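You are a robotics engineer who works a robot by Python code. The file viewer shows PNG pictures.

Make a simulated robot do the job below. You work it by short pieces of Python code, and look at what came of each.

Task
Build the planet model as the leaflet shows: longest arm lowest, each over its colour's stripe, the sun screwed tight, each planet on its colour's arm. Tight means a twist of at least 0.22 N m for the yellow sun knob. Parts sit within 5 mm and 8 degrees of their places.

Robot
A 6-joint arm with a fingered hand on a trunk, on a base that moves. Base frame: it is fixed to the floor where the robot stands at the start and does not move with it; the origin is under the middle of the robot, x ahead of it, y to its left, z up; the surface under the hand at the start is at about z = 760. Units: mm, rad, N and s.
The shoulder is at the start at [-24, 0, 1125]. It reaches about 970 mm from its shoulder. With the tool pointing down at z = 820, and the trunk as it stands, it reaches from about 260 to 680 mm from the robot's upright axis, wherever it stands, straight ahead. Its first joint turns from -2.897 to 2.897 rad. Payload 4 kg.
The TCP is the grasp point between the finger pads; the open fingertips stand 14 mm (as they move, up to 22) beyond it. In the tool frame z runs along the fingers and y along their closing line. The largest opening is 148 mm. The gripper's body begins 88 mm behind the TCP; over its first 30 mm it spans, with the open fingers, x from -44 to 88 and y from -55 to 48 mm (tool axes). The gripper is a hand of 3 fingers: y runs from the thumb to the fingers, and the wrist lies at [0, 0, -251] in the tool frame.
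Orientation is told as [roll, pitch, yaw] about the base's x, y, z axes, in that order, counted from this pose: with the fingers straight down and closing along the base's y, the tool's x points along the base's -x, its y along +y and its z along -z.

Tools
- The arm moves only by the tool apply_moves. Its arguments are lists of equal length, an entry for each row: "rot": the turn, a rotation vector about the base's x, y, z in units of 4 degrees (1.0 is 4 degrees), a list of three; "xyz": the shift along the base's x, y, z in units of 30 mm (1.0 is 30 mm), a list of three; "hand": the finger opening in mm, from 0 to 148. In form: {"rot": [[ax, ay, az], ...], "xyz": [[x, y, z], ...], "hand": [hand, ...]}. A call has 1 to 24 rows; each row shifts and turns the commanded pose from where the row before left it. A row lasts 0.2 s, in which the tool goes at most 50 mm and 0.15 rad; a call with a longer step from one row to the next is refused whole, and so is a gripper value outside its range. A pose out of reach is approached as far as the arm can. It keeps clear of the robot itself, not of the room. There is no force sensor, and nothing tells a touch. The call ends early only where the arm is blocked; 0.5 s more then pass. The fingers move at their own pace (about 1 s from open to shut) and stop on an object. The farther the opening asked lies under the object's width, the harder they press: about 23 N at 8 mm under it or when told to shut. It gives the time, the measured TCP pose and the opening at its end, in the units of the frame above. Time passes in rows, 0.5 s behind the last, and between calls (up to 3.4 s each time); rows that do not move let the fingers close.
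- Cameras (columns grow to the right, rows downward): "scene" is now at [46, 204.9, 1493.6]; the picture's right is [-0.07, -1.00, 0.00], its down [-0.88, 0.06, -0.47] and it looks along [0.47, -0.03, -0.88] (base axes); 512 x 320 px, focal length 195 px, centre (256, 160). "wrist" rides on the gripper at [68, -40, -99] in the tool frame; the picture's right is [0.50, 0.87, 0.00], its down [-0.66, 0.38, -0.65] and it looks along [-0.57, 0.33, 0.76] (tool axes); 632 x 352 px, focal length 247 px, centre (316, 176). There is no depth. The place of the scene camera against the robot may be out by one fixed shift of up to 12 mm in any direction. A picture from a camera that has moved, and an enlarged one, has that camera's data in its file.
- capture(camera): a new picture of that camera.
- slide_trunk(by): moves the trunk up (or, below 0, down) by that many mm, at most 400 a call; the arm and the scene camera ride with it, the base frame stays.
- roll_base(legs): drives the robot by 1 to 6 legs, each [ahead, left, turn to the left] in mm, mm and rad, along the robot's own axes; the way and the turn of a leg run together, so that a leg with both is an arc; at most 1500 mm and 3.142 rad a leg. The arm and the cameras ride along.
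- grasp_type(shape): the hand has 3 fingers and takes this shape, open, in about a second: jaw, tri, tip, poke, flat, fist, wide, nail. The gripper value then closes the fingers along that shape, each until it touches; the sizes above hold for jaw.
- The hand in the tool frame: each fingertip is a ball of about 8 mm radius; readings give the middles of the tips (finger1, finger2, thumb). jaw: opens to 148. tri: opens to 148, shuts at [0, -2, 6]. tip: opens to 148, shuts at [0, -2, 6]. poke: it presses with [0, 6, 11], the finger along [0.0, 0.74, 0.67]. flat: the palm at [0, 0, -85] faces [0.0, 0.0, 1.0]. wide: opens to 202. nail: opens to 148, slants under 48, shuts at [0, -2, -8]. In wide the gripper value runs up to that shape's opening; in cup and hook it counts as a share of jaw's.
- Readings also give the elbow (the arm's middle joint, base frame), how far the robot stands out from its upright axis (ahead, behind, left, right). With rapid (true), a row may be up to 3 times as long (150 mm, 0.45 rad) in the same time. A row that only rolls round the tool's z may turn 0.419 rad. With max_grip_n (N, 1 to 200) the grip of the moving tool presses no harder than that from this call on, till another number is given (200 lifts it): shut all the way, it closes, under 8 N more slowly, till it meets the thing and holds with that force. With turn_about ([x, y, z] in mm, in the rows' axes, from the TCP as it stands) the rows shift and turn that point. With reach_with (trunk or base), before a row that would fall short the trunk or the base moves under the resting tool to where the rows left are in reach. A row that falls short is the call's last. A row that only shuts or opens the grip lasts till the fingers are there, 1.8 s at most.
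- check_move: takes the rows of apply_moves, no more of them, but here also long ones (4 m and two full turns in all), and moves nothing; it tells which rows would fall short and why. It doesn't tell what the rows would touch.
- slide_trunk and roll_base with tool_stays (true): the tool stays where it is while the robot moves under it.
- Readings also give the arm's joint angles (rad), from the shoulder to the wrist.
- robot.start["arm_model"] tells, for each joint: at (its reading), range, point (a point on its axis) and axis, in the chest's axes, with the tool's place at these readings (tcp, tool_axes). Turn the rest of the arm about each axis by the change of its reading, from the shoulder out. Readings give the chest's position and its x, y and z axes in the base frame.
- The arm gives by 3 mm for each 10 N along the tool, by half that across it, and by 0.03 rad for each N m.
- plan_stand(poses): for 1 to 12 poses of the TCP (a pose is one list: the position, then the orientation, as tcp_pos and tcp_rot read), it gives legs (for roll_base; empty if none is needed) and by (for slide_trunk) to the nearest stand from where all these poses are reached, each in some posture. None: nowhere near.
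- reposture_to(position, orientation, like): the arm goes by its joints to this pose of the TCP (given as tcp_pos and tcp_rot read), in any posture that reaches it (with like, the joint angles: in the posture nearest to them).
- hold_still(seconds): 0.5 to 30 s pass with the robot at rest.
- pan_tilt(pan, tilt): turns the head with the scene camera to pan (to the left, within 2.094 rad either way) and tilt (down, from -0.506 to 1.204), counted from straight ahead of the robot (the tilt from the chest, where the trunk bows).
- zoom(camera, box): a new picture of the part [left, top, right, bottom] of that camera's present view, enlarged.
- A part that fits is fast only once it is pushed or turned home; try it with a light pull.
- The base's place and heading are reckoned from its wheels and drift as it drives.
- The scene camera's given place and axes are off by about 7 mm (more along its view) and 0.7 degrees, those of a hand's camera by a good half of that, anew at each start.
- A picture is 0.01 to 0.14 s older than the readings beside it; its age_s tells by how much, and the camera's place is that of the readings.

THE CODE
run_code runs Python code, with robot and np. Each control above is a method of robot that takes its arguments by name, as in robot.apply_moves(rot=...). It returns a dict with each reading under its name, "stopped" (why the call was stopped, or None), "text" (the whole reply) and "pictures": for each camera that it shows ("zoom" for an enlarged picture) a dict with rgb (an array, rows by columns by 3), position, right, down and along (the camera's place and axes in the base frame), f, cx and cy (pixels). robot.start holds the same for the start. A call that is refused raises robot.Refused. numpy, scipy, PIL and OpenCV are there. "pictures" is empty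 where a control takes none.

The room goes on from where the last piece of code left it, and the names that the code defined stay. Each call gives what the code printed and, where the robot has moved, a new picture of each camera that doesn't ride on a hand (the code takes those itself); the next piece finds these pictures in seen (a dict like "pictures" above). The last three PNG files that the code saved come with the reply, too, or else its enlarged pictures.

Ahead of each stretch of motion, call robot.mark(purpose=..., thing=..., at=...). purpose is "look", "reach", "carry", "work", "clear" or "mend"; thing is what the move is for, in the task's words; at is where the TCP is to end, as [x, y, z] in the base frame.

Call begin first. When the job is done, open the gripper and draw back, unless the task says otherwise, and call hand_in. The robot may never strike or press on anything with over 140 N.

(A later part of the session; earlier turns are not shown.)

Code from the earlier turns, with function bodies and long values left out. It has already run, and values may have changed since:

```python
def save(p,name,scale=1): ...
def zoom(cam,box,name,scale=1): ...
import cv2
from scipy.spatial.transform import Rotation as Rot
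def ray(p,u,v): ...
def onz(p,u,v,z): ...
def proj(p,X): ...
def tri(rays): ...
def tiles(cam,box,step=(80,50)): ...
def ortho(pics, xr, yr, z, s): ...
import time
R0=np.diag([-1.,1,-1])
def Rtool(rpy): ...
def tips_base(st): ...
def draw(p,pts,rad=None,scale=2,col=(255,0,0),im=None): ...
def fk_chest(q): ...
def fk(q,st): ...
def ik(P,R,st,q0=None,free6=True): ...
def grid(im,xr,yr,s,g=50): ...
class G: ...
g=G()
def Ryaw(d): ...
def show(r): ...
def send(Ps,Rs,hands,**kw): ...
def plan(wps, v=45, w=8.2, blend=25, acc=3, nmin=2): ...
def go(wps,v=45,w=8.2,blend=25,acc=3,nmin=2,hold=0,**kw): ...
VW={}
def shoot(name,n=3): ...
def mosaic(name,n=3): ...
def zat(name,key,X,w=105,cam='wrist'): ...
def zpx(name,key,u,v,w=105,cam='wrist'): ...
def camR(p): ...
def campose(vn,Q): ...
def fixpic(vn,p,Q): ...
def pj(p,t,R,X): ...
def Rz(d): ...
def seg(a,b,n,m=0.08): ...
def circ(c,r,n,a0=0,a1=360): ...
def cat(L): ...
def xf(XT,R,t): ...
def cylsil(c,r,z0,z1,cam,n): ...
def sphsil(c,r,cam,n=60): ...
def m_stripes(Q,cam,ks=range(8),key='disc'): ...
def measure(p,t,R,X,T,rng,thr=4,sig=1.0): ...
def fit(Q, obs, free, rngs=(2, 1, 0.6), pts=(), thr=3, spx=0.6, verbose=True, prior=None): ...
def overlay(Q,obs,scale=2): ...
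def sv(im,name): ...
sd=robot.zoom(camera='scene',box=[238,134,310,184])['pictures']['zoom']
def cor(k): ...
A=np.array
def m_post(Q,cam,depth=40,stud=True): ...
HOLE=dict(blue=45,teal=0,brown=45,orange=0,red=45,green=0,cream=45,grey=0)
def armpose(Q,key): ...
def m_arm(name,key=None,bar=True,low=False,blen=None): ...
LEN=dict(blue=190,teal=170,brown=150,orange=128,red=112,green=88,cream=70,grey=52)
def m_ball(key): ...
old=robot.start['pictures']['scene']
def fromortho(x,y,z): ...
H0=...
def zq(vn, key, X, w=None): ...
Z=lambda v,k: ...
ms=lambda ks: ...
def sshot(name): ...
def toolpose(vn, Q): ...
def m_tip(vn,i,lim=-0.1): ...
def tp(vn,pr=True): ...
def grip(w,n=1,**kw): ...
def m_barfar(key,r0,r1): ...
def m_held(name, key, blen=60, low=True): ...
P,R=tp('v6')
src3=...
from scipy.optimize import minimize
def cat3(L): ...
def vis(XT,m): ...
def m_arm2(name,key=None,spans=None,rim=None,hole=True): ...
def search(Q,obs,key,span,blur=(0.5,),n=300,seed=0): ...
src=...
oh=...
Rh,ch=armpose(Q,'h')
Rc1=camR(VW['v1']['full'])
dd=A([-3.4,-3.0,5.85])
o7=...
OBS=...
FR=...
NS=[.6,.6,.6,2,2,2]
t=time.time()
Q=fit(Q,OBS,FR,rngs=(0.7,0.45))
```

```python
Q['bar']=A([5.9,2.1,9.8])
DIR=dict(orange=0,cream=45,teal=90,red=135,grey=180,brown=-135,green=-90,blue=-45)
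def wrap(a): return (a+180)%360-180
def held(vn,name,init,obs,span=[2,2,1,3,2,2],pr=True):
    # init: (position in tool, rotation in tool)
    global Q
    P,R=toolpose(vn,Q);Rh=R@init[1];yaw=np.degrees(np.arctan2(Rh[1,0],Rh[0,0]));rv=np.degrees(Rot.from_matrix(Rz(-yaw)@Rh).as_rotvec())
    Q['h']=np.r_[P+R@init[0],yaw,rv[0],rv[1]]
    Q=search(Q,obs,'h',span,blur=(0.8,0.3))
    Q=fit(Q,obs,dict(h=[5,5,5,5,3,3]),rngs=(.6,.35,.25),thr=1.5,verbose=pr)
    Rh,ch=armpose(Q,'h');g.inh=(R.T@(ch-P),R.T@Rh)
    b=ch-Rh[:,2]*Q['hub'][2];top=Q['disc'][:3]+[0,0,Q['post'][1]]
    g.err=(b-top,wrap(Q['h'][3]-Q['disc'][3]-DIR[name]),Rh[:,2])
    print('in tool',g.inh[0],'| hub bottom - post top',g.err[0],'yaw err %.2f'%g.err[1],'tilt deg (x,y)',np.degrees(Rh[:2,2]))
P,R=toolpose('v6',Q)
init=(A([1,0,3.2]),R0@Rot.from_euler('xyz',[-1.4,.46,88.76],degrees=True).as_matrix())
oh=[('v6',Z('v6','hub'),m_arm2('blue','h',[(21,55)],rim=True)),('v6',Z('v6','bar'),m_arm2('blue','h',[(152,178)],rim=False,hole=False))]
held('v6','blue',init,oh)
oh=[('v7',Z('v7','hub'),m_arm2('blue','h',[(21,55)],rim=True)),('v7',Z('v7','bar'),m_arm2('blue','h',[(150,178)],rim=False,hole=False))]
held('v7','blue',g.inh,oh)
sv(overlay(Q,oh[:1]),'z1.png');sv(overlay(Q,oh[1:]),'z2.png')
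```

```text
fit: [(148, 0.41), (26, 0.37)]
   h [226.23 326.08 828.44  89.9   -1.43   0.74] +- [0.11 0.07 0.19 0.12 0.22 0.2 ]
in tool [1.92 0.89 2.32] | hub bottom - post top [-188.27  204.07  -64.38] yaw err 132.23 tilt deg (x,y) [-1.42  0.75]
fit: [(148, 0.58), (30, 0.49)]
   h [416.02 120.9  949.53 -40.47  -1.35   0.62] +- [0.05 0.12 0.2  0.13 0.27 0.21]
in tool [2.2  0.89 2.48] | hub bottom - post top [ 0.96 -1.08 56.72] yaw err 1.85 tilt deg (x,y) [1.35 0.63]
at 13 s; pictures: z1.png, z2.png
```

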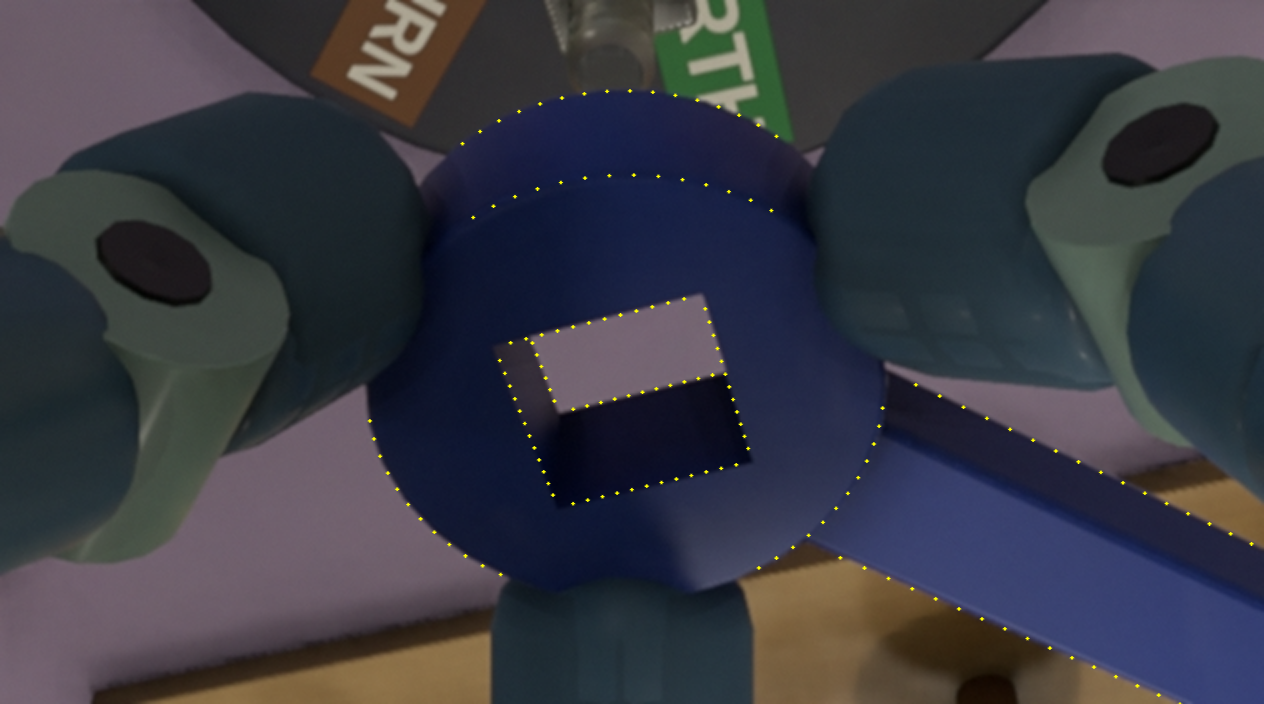

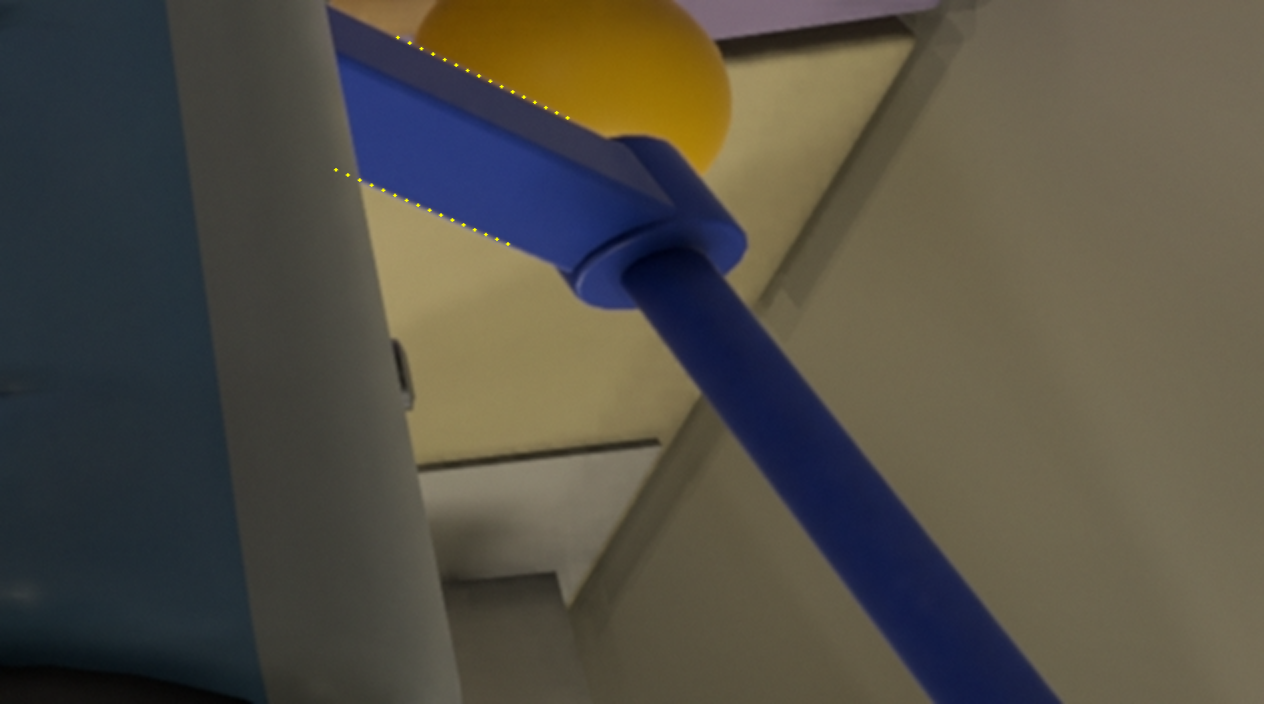

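```python
def lin(P1,R1,hand=None,v=20,w=5,acc=2,nmin=1,hold=0,**kw):
    P1=np.array(P1,float);rv=Rot.from_matrix(R1@g.R.T).as_rotvec();L=max(np.linalg.norm(P1-g.P),np.degrees(np.linalg.norm(rv))*v/w)
    n=nmin
    while True:
        k=np.arange(n); prof=np.minimum(1,np.minimum(k+1,n-k)/acc)
        if prof.sum()*v>=L: break
        n+=1
    u=np.r_[np.cumsum(prof)/prof.sum(),np.ones(hold)];h=g.hand if hand is None else hand
    P0,R0_,h0=g.P.copy(),g.R.copy(),g.hand
    r=send([P0+(P1-P0)*a for a in u],[Rot.from_rotvec(rv*a).as_matrix()@R0_ for a in u],[h]*len(u),**kw)
    e=Rot.from_matrix(g.R@R0.T).as_euler('xyz',degrees=True)[2];g.yaw=g.yaw+wrap(e-g.yaw)
    return r
def corr(dz,gain=1,tilt=True,yaw=True):
    # command that brings the held part's foot onto the axis, upright, dz above the reference
    e,ye,ax=g.err;rv=np.cross(ax,[0,0,1])*(1 if tilt else 0)+A([0,0,-np.radians(ye) if yaw else 0])
    dR=Rot.from_rotvec(rv*gain).as_matrix();lever=g.R@(g.inh[0]+A([0,0,g.foot]))
    return g.P+A([-e[0]*gain,-e[1]*gain,dz-e[2]])-(dR@lever-lever),dR@g.R
g.foot=11.6
P1,R1=corr(3);print(P1)
r=lin(P1,R1,v=18)
def look_post(vn,name,ks,spans,far=None,depth=0):
    global Q
    shoot(vn,0);Q['n_'+vn]=np.zeros(6)
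    zq(vn,'disc',Q['disc'][:3],250);zpx(vn,'hub',315,140,160)
    o=[(vn,Z(vn,'disc'),ms(ks))]
    Q=search(Q,o,'n_'+vn,[2,2,2,0,0,0],blur=(1.2,),n=100)
    Q=fit(Q,o,{'n_'+vn:[1.5,1.5,1.5,2.5,2.5,2.5]},rngs=(1.2,.7,.5));tp(vn)
    oh=[(vn,Z(vn,'hub'),m_arm2(name,'h',spans,rim=True,hole='top'))]
    if far:
        P,R=toolpose(vn,Q);zq(vn,'bar',P+R@(g.inh[0]+g.inh[1]@[np.mean(far),0,-5]),160)
        oh.append((vn,Z(vn,'bar'),m_arm2(name,'h',[far],rim=False,hole=False)))
    held(vn,name,g.inh,oh,span=[1,1,.5,2,1,1])
    sv(overlay(Q,o),'z1.png');sv(overlay(Q,oh[:1]+[(vn,Z(vn,'hub'),lambda Q,c_:m_post(Q,c_,50,True))]),'z2.png')
    return o,oh
o,oh=look_post('v8','blue',[0,1,2,3,4],[(21,55)],(155,178))
```

```text
[413.67 122.   898.22]
t 14.4 tcp [412.0, 122.3, 898.4] [0.007, 0.025, -2.318] err [-1.67  0.3   0.18] w 33.5 stop None
   tips [[21.2, 11.6, 4.9], [-17.6, 10.9, 3.0], [1.1, -22.7, 5.0]] q [-0.272, 0.436, 0.0, 2.019, -0.056, 0.534, 1.066] chest [-54.2, -2.4, 1129.6] xy [-0.6, 4.3, 0.002]
fit: [(123, 0.12)]
   n_v8 [-0.9  -0.35  0.03  0.12  0.61 -1.54] +- [0.5  0.5  0.33 2.21 1.88 1.23]
v8 tool [412.25 121.2  897.53] rpy deg [   0.4     1.27 -132.92] - cmd [-1.43 -0.8  -0.69] rot err mrad [ 0.9   3.54 -1.13]
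fit: [(117, 0.28), (30, 0.07)]
   h [414.36 122.03 895.01 -43.33   1.43   1.34] +- [0.04 0.12 0.2  0.13 0.25 0.22]
in tool [1.99 0.96 2.57] | hub bottom - post top [-0.42  0.57  2.19] yaw err -1.00 tilt deg (x,y) [-0.01 -1.96]
at 14 s; pictures: scene, z1.png, z2.png
```

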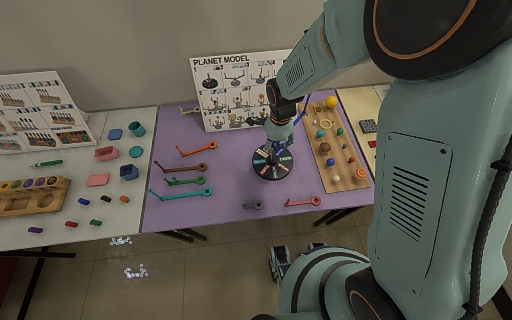

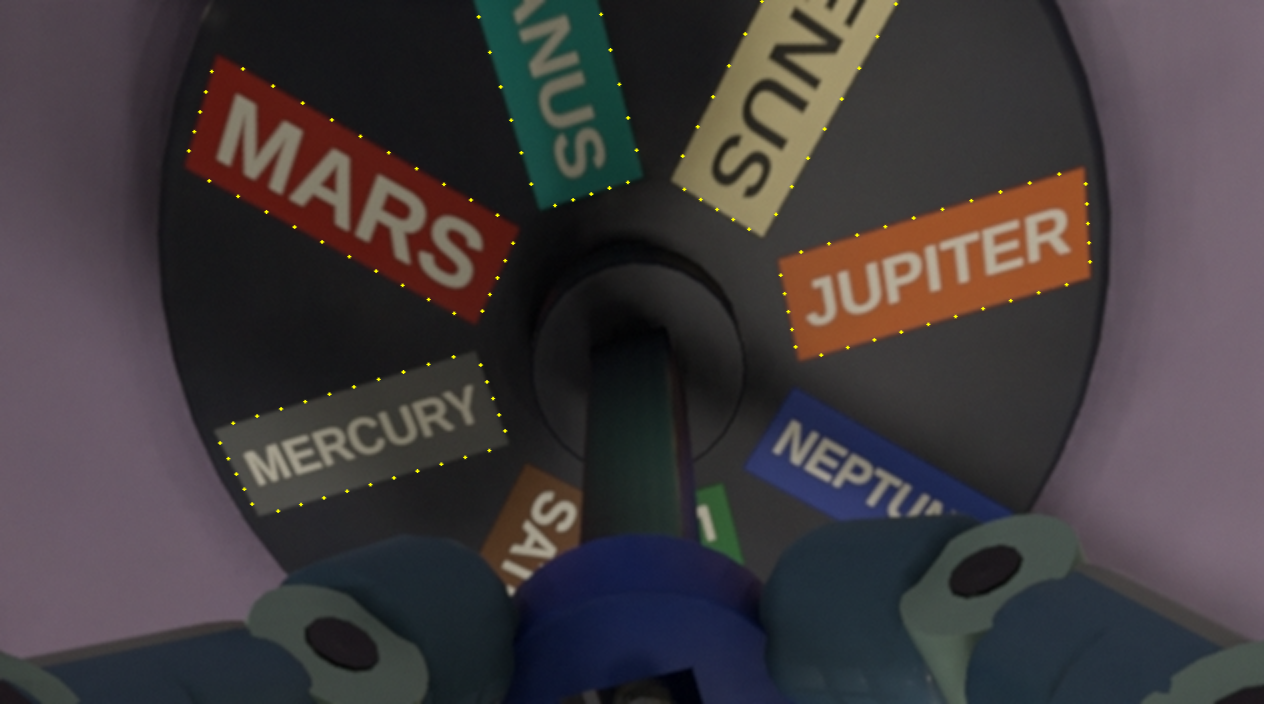

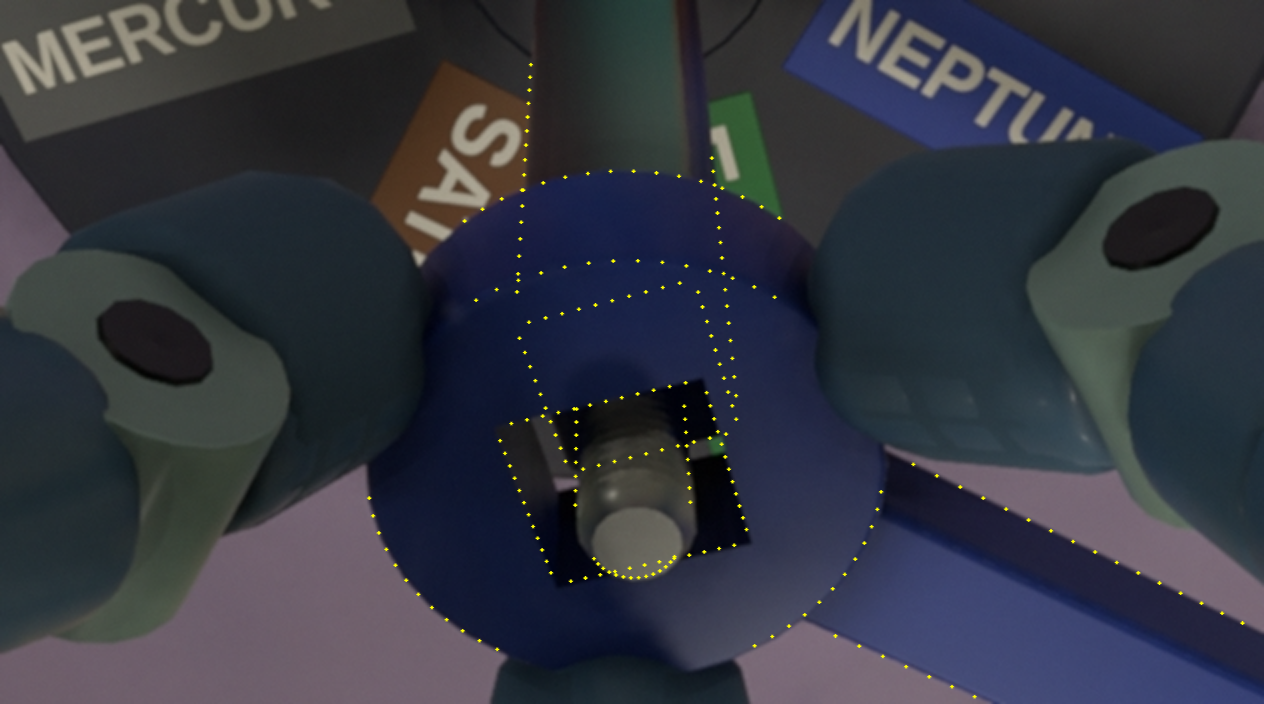

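```python
src4=r'''
def m_end(name,key=None,ek=None,parts='brcp',zr=None,nrod=10):
    key=key or name;ek=ek or 'e_'+name
    def fn(Q,cam):
        R,c=armpose(Q,key);L_,H=Q[ek];rb,zb,rr,rc,tc,rp,hp,rt=Q['end'];cl=R.T@(cam-c);az=np.degrees(np.arctan2(cl[1],cl[0]-L_));L=[];o=[L_,0]
        if 'b' in parts: L+=[circ([L_,0,zb],rb,10,az+50,az+130),circ([L_,0,zb],rb,10,az-130,az-50)]
        if 'r' in parts: L.append(cylsil(o,rr,*(zr or (zb+2,H-tc-6)),cl,nrod))
        if 'c' in parts: L+=[circ([L_,0,H],rc,10,az+70,az+150),circ([L_,0,H],rc,10,az-150,az-70),circ([L_,0,H-tc],rc,14,az-80,az+80)]
        if 'p' in parts: L+=[cylsil(o,rp,H+1,H+hp-1.2,cl,8),circ([L_,0,H+hp],rt,12,az+110,az+250)]
        return xf(cat(L),R,c)
    return fn
'''
exec(src4); open('lib4.py','w').write(src4)
pg1=fixpic('v1',Z('v1','grey'),Q);m2=fixpic('v2',VW['v2']['mos'],Q)
print(tri([ray(pg1,997/2,593/2),ray(m2,490,277)]),tri([ray(pg1,922/2,562/2),ray(m2,521,251)]),tri([ray(pg1,845/2,515/2),ray(m2,558,212)]))
ims=[]
for k in ('blue','teal','brown','orange','red','green','cream','grey'): ims.append(np.array(Z('s0',k)['rgb']).astype(np.uint8))
sv(np.vstack([np.hstack(ims[:4]),np.hstack(ims[4:])]),'z1.png');save(Z('v2','grey'),'z2.png',2)
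```

```text
(array([234.03, 245.49, 796.18]), [np.float64(0.14311988274098755), np.float64(0.14311988274095064)]) (array([234.46, 245.39, 784.57]), [np.float64(0.3278840614240879), np.float64(0.32788406142408316)]) (array([233.32, 245.45, 769.4 ]), [np.float64(1.0080549807586872), np.float64(1.0080549807587635)])
at 14 s; pictures: z2.png
```

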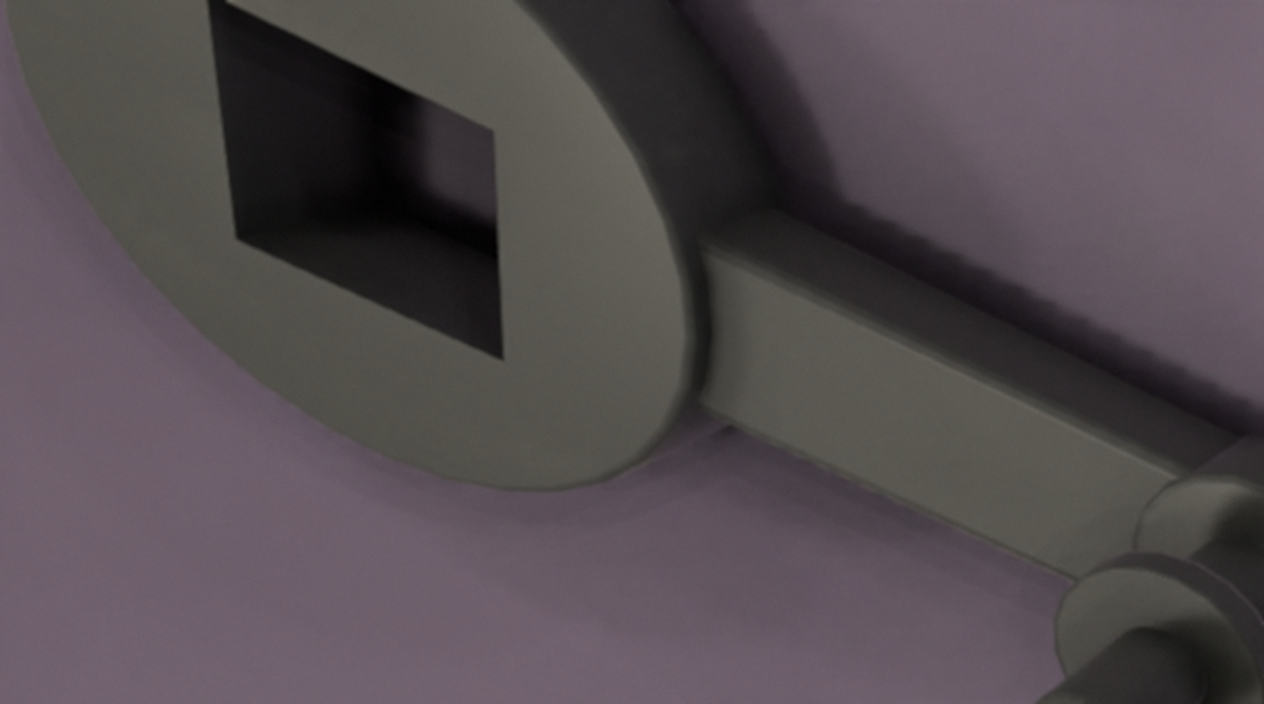

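```python
def m_bartop(key,r0,r1):
    def fn(Q,cam):
        R,c=armpose(Q,key);bw,bd,bb=Q['bar'];return xf(cat([seg([r0,s*bw,-bd],[r1,s*bw,-bd],20,0.02) for s in (1,-1)]),R,c)
    return fn
Q['end']=A([7.5,-1.5,3.9,6.9,2.5,2.9,11.6,2.2]);Q['e_grey']=A([51.8,12.9]);Q['bar']=A([5.9,3.6,11.6])
og=[('v1',Z('v1','grey'),m_end('grey',parts='bcp')),('v2',VW['v2']['mos'],m_end('grey',parts='bcp')),('v1',Z('v1','grey'),m_bartop('grey',20,42)),('v2',Z('v2','grey'),m_bartop('grey',20,42)),('v6',Z('v6','grey'),m_bartop('grey',20,42)),('v6',Z('v6','grey'),m_end('grey',parts='bcp'))]
Q=fit(Q,og,dict(end=[1,2,0,1,1,1,2,1],e_grey=[2,2],bar=[1,1,0]),rngs=(1,.6,.4),thr=1.5)
sv(overlay(Q,[og[0],og[2]]),'z1.png');sv(overlay(Q,[og[4],og[5]]),'z2.png')
sv(cv2.resize(np.vstack([np.hstack(ims[:4]),np.hstack(ims[4:])]),None,fx=.9,fy=.9),'z3.png')
```

```text
fit: [(82, 0.59), (82, 0.37), (20, 0.51), (39, 0.18), (38, 0.16), (62, 1.27)]
   end [ 7.83 -1.21  3.9   6.38  3.48  2.68 11.    2.66] +- [0.04 0.16 0.05 0.23 0.03 0.3  0.15]
   e_grey [52.09 13.42] +- [0.02 0.14]
   bar [ 5.46  2.63 11.6 ] +- [0.02 0.05]
at 14 s; pictures: z1.png, z2.png, z3.png
```

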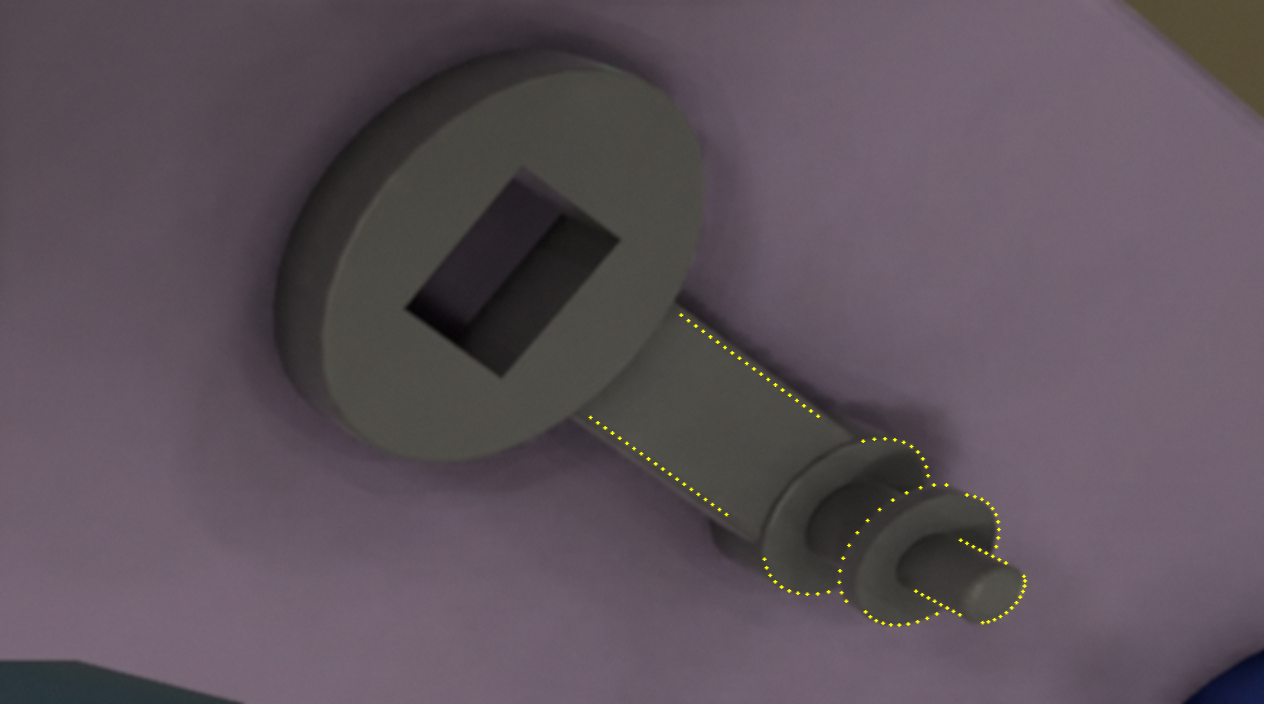

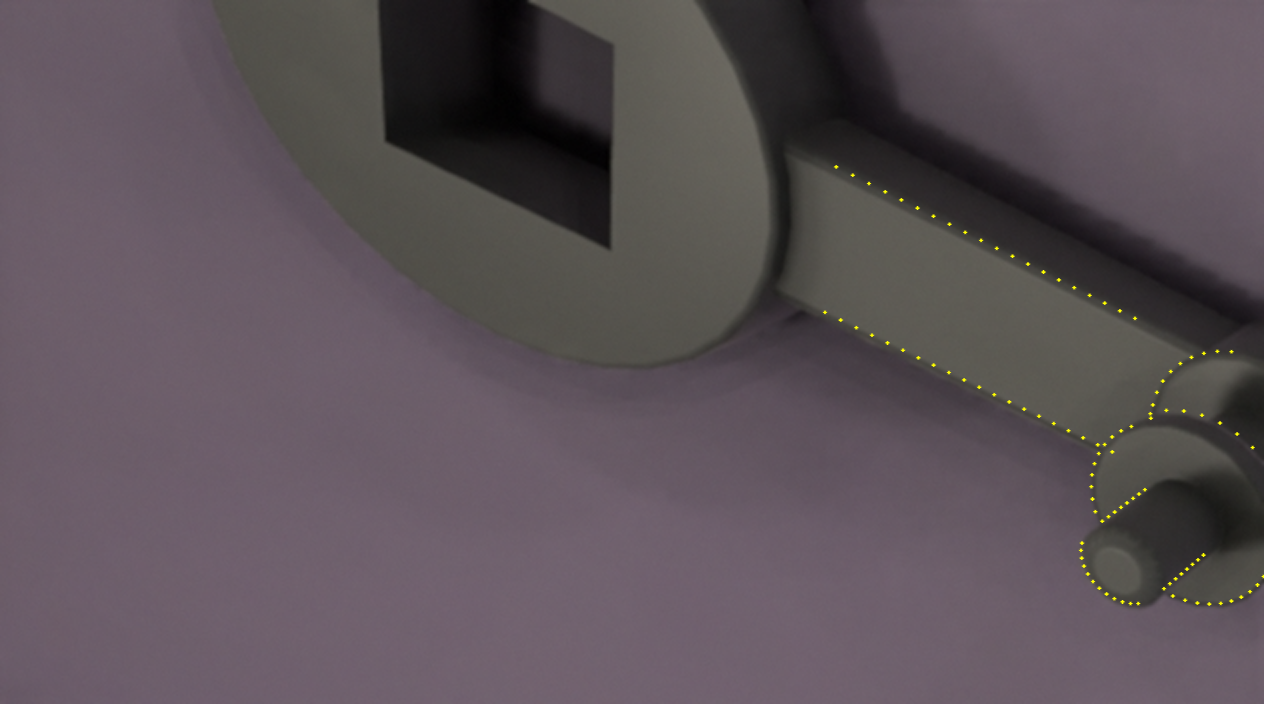

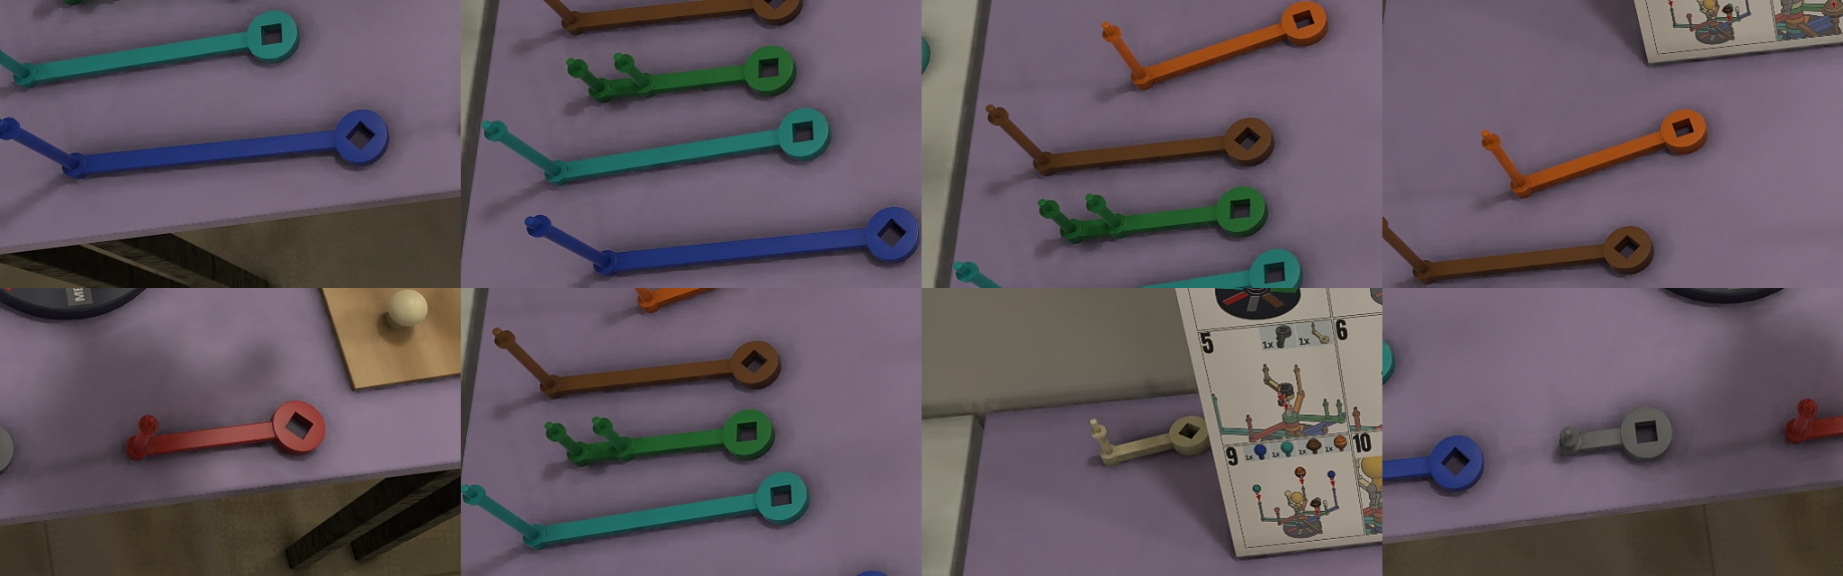

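```python
Q['bar']=A([5.9,2.3,9.7]);Q['end']=A([7.85,-1.2,3.95,6.4,3.3,2.72,11.2,2.5])
E0=dict(blue=(192,92),teal=(171,80),brown=(150,70),orange=(128,60),red=(113,48),green=(120,36),cream=(70,24))
for k in ('teal','brown','red','green','cream'):
    Q[k]=np.r_[onz(fixpic('s0',VW['s0']['full'],Q),*proj(old,[H0[k][0],H0[k][1],760]),771.6),H0[k][2]]
    o=[('s0',Z('s0',k),m_arm2(k))];Q=search(Q,o,k,[3,3,0,4],blur=(1,.5),n=100);Q=fit(Q,o,{k:[5,5,0,5]},rngs=(1,.6),verbose=False)
ims=[]
for k,e in E0.items():
    Q['e_'+k]=A(e,float);pp=Z('s0','teal') if k=='blue' else Z('s0',k)
    o=[('s0',pp,m_end(k))];Q=search(Q,o,'e_'+k,[6,14],blur=(1,.5),n=300);Q=fit(Q,o,{'e_'+k:[5,5]},rngs=(1,.6),verbose=False)
    print(k,Q[k],Q['e_'+k]);ims.append(overlay(Q,o+[('s0',pp,m_arm2(k))],1))
Q['e_earth']=A([92,36.]);o=[('s0',Z('s0','green'),m_end('green',ek='e_earth'))];Q=search(Q,o,'e_earth',[6,8],blur=(1,.5));Q=fit(Q,o,{'e_earth':[5,5]},rngs=(1,.6),verbose=False);print(Q['e_earth']);ims.append(overlay(Q,o,1))
sv(cv2.resize(np.vstack([np.hstack(ims[:4]),np.hstack(ims[4:])]),None,fx=.9,fy=.9),'z3.png')
P,R=toolpose('v8',Q);zq('v8','rod',P+R@(g.inh[0]+g.inh[1]@[192,0,35]),210)
oh=[('v8',Z('v8','hub'),m_arm2('blue','h',[(21,55)],rim=True,hole='top')),('v8',Z('v8','bar'),m_arm2('blue','h',[(155,178)],rim=False,hole=False)),('v8',Z('v8','rod'),m_end('blue','h',parts='br',nrod=30))]
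held('v8','blue',g.inh,oh,span=[.5,.5,.5,2,2,2])
sv(overlay(Q,oh[2:]),'z1.png');sv(overlay(Q,oh[:1]),'z2.png')
```

```text
blue [226.35 323.59 771.53  91.42] [191.44  98.89]
teal [302.43 386.74 771.6   95.11] [171.58  86.51]
brown [409.85 411.72 771.6   92.63] [151.42  74.64]
orange [512.92 372.79 771.58 107.69] [132.03  60.77]
red [236.38 -21.48 771.6   92.74] [112.25  51.56]
green [353.02 413.89 771.6   92.84] [121.63  38.18]
cream [719.44 451.74 771.6  103.97] [71.7  25.85]
[89.84 38.16]
fit: [(119, 0.43), (31, 0.34), (64, 0.63)]
   h [414.4  122.08 895.15 -42.87   0.97   0.59] +- [0.04 0.12 0.19 0.03 0.09 0.06]
in tool [2.06 0.96 2.43] | hub bottom - post top [-0.34  0.44  2.33] yaw err -0.54 tilt deg (x,y) [-0.23 -1.11]
at 14 s; pictures: z3.png, z1.png, z2.png
```

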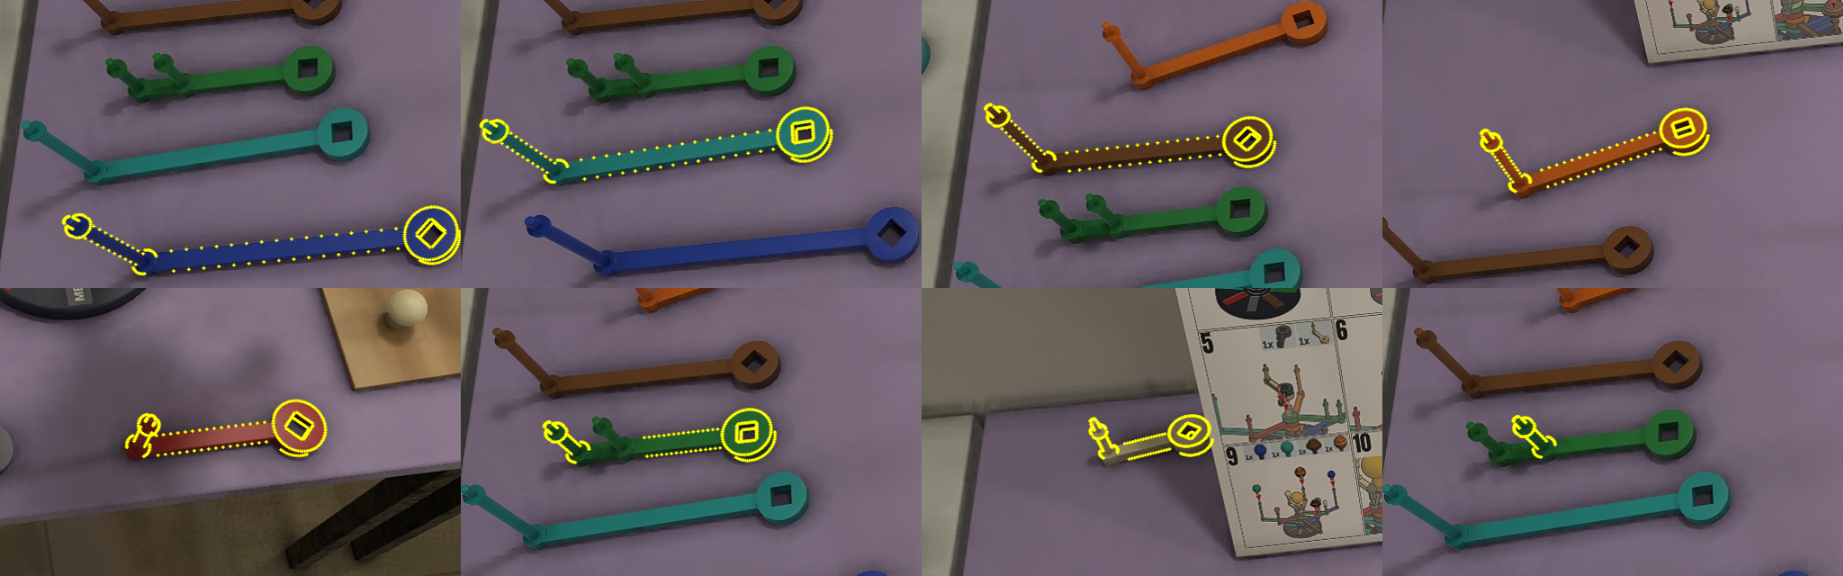

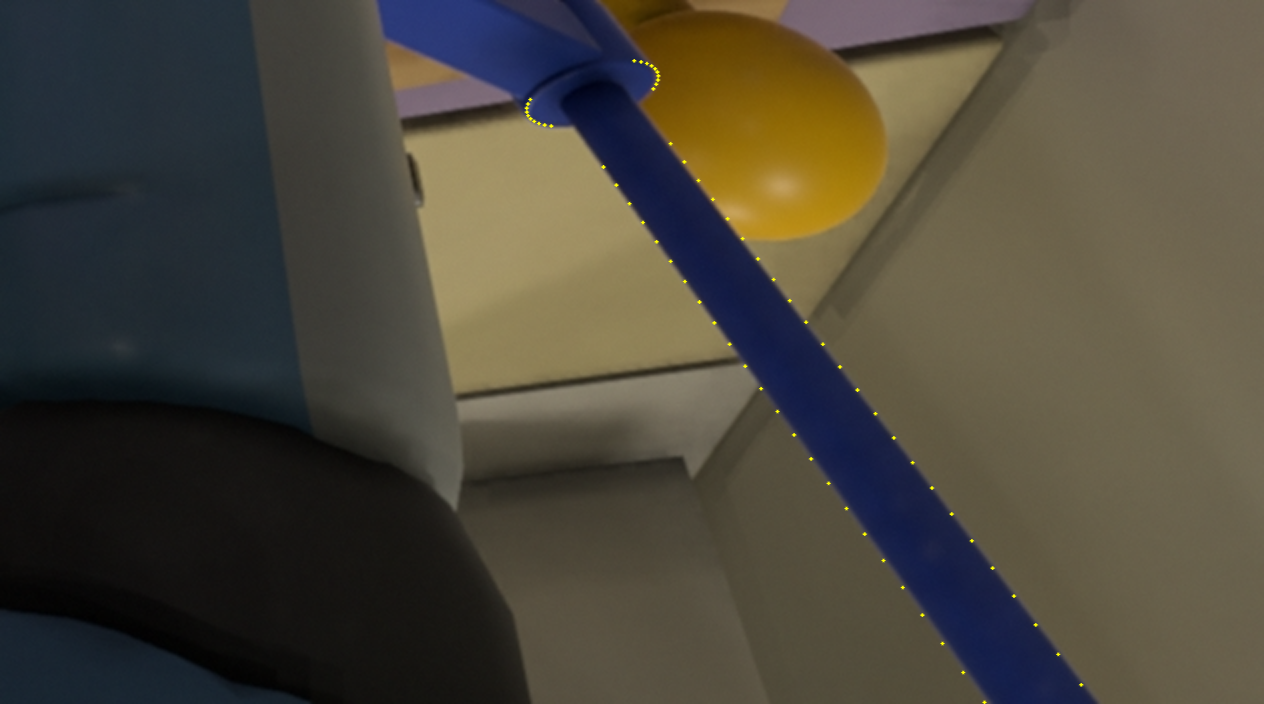

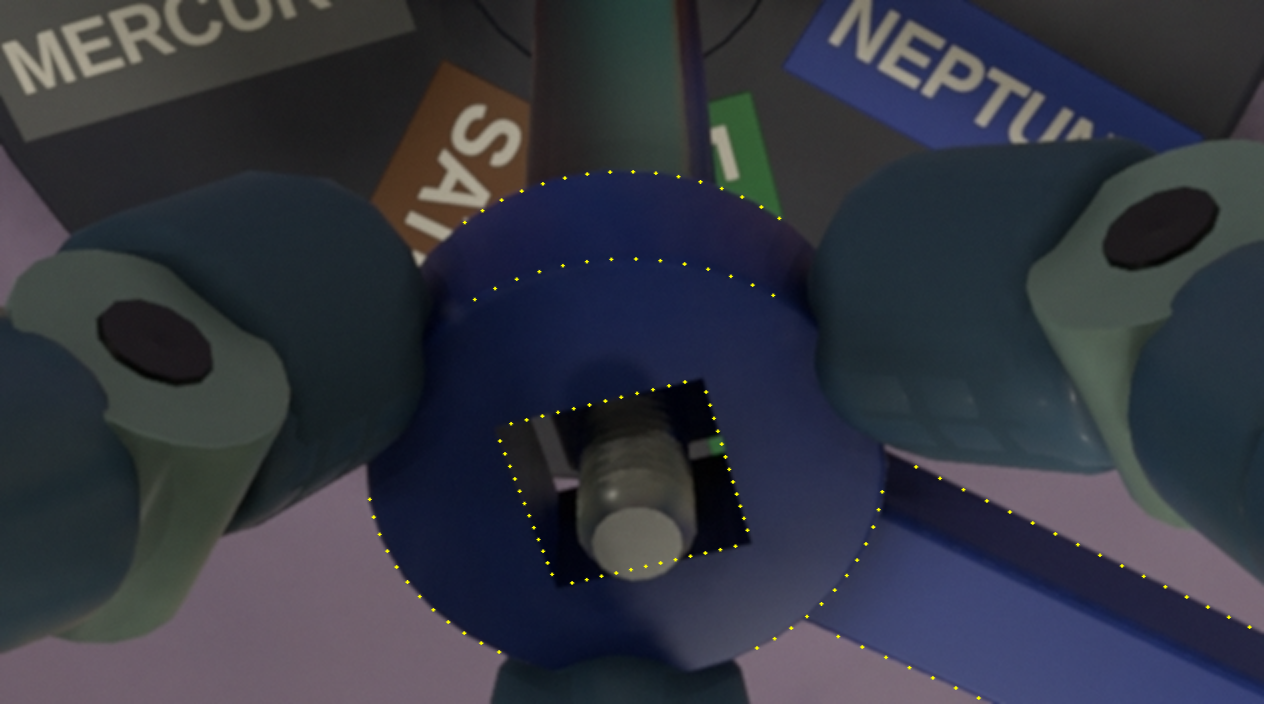

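```python
def m_stud(Q,cam):
    x,y,z,yaw=Q['disc'];a,h1,rs,h2,rt=Q['post'];c=A([x,y,z])
    return xf(cat([circ([0,0,h2],Q['studr'][0],30),cylsil([0,0],rs,h2-7,h2-2.5,cam-c,6)]),np.eye(3),c)
def m_shaft(z0,z1):
    def fn(Q,cam):
        x,y,z,yaw=Q['disc'];a=Q['post'][0];R=Rz(yaw);c=A([x,y,z]);cl=R.T@(cam-c)
        C=[A([a*sx,a*sy,0]) for sx,sy in ((1,1),(-1,1),(-1,-1),(1,-1))]
        an=[np.arctan2(cl[1]*(P[0]-cl[0])-cl[0]*(P[1]-cl[1]),np.dot(-cl[:2],P[:2]-cl[:2])) for P in C]
        return xf(cat([seg(C[i]+[0,0,z0],C[i]+[0,0,z1],20) for i in (np.argmin(an),np.argmax(an))]),R,c)
    return fn
Q['studr']=A([2.95])
Q=fit(Q,o+[('v8',Z('v8','hub'),m_stud),('v8',Z('v8','disc'),m_shaft(15,60))],{'n_v8':[1.5,1.5,1.5,2.5,2.5,2.5],'studr':[.3]},rngs=(.6,.4))
held('v8','blue',g.inh,oh,span=[.3,.3,.3,1,1,1])
P1,R1=corr(1.5);print(P1-g.P)
r=send([P1,P1+[0,0,-1.5],P1+[0,0,-3],P1+[0,0,-4.5]],[R1]*4,[20]*4);g.yaw=Rot.from_matrix(g.R@R0.T).as_euler('xyz',degrees=True)[2]
def look_post(vn,name,ks,spans,far=None,stud=True,shaft=None,rod='br'):
    global Q
    shoot(vn,0);Q['n_'+vn]=np.zeros(6)
    zq(vn,'disc',Q['disc'][:3],250);zpx(vn,'hub',315,140,160)
    o=[(vn,Z(vn,'disc'),ms(ks))]
    Q=search(Q,o,'n_'+vn,[2,2,2,0,0,0],blur=(1.2,),n=100)
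    Q=fit(Q,o,{'n_'+vn:[1.5,1.5,1.5,2.5,2.5,2.5]},rngs=(1.2,.7),verbose=False)
    if stud: o.append((vn,Z(vn,'hub'),m_stud))
    if shaft: o.append((vn,Z(vn,'disc'),m_shaft(*shaft)))
    Q=fit(Q,o,{'n_'+vn:[1.5,1.5,1.5,2.5,2.5,2.5]},rngs=(.7,.4));tp(vn)
    oh=[(vn,Z(vn,'hub'),m_arm2(name,'h',spans,rim=True,hole='top'))]
    P,R=toolpose(vn,Q)
    if rod:
        L_,H_=Q['e_'+name];zq(vn,'rod',P+R@(g.inh[0]+g.inh[1]@[L_,0,H_*.2]),250)
        oh.append((vn,Z(vn,'rod'),m_end(name,'h',parts=rod,nrod=24)))
        if far: oh.append((vn,Z(vn,'rod'),m_arm2(name,'h',[far],rim=False,hole=False)))
    held(vn,name,g.inh,oh,span=[1,1,1,2,1,1])
    sv(overlay(Q,oh[:1]+(o[1:2] if stud else [])),'z1.png')
    sv(np.hstack([overlay(Q,[x for x in o if x[1] is o[0][1]],1)]+([overlay(Q,oh[1:],1)] if rod else [])),'z2.png')
    return o,oh
o,oh=look_post('v9','blue',[0,1,2,3,4],[(21,55)],(155,178),shaft=(15,55))
```

```text
fit: [(99, 0.46), (42, 0.18), (38, 0.09)]
   n_v8 [-1.07 -0.42  0.38  0.64  0.15  0.1 ] +- [0.22 0.3  0.82 2.38 1.68 1.99]
   studr [3.] +- [0.04]
fit: [(119, 0.43), (31, 0.34), (64, 0.63)]
   h [414.17 122.02 894.79 -42.95   1.01   0.57] +- [0.04 0.12 0.19 0.03 0.09 0.06]
in tool [2.06 0.96 2.43] | hub bottom - post top [-0.56  0.39  1.97] yaw err -0.63 tilt deg (x,y) [-0.27 -1.13]
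[ 0.64 -0.14 -0.44]
t 15.6 tcp [414.5, 122.9, 894.1] [0.018, 0.007, -2.303] err [0.19 1.04 0.83] w 33.2 stop None
   tips [[21.2, 11.6, 4.9], [-17.6, 10.9, 3.0], [1.1, -22.7, 5.0]] q [-0.283, 0.452, 0.0, 2.007, -0.098, 0.541, 1.098] chest [-54.5, -2.4, 1129.6] xy [-0.6, 4.3, 0.002]
fit: [(121, 0.12), (41, 0.19), (39, 0.23)]
   n_v9 [-0.85 -1.31  0.92 -2.36  1.5  -0.24] +- [0.13 0.15 0.31 1.09 0.84 0.64]
v9 tool [413.17 121.61 893.28] rpy deg [   1.23    0.27 -132.06] - cmd [-1.14 -0.25  0.01] rot err mrad [-2.03 -0.02  2.62]
fit: [(117, 0.31), (52, 0.6), (32, 0.36)]
   h [415.2  122.41 891.2  -42.45   0.12  -0.14] +- [0.04 0.12 0.18 0.03 0.12 0.06]
in tool [1.95 0.92 2.11] | hub bottom - post top [ 0.46  0.55 -1.62] yaw err -0.12 tilt deg (x,y) [-0.19  0.01]
at 16 s; pictures: scene, z1.png, z2.png
```

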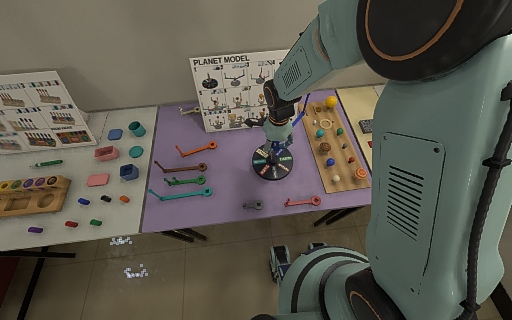

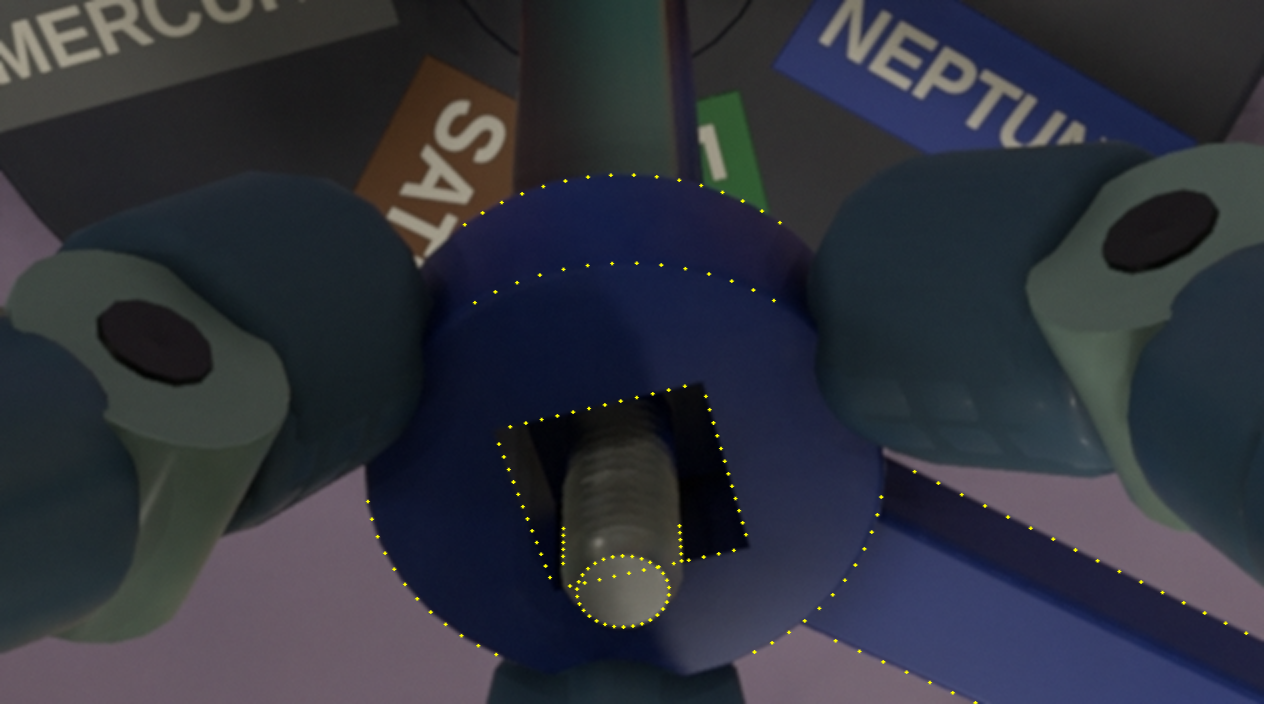

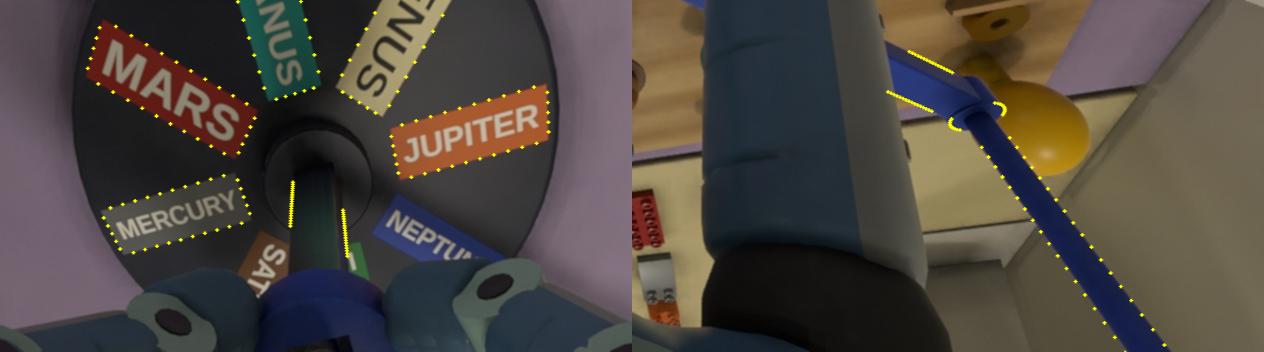

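```python
P1=g.P+[-0.5,-0.6,0]
r=send([P1,P1+[0,0,-1],P1+[0,0,-2.5],P1+[0,0,-4]],[g.R]*4,[20]*4)
o,oh=look_post('v10','blue',[0,1,2,3,4],[(21,55)],(155,178),shaft=(15,50))
```

```text
t 16.6 tcp [414.0, 122.1, 888.7] [0.018, 0.007, -2.305] err [ 0.19  0.84 -0.57] w 34.4 stop None
   tips [[21.2, 11.6, 4.9], [-18.2, 11.1, 5.7], [0.0, -21.7, 4.1]] q [-0.283, 0.461, 0.0, 2.011, -0.101, 0.527, 1.101] chest [-54.2, -2.3, 1129.6] xy [-0.6, 4.3, 0.002]
fit: [(121, 0.13), (42, 0.16), (40, 0.24)]
   n_v10 [ 0.09 -1.68  0.13 -3.04  0.77 -0.14] +- [0.12 0.15 0.3  1.12 0.82 0.63]
v10 tool [412.64 121.21 888.15] rpy deg [   1.22    0.27 -132.06] - cmd [-1.17 -0.05 -1.13] rot err mrad [-1.83  0.08  2.64]
fit: [(121, 0.43), (54, 0.65), (30, 0.45)]
   h [414.83 121.87 886.08 -42.58   0.15   0.93] +- [0.04 0.12 0.18 0.03 0.11 0.06]
in tool [1.95 1.14 2.1 ] | hub bottom - post top [-0.07  0.16 -6.73] yaw err -0.25 tilt deg (x,y) [ 0.58 -0.74]
at 17 s; pictures: scene, z1.png, z2.png
```

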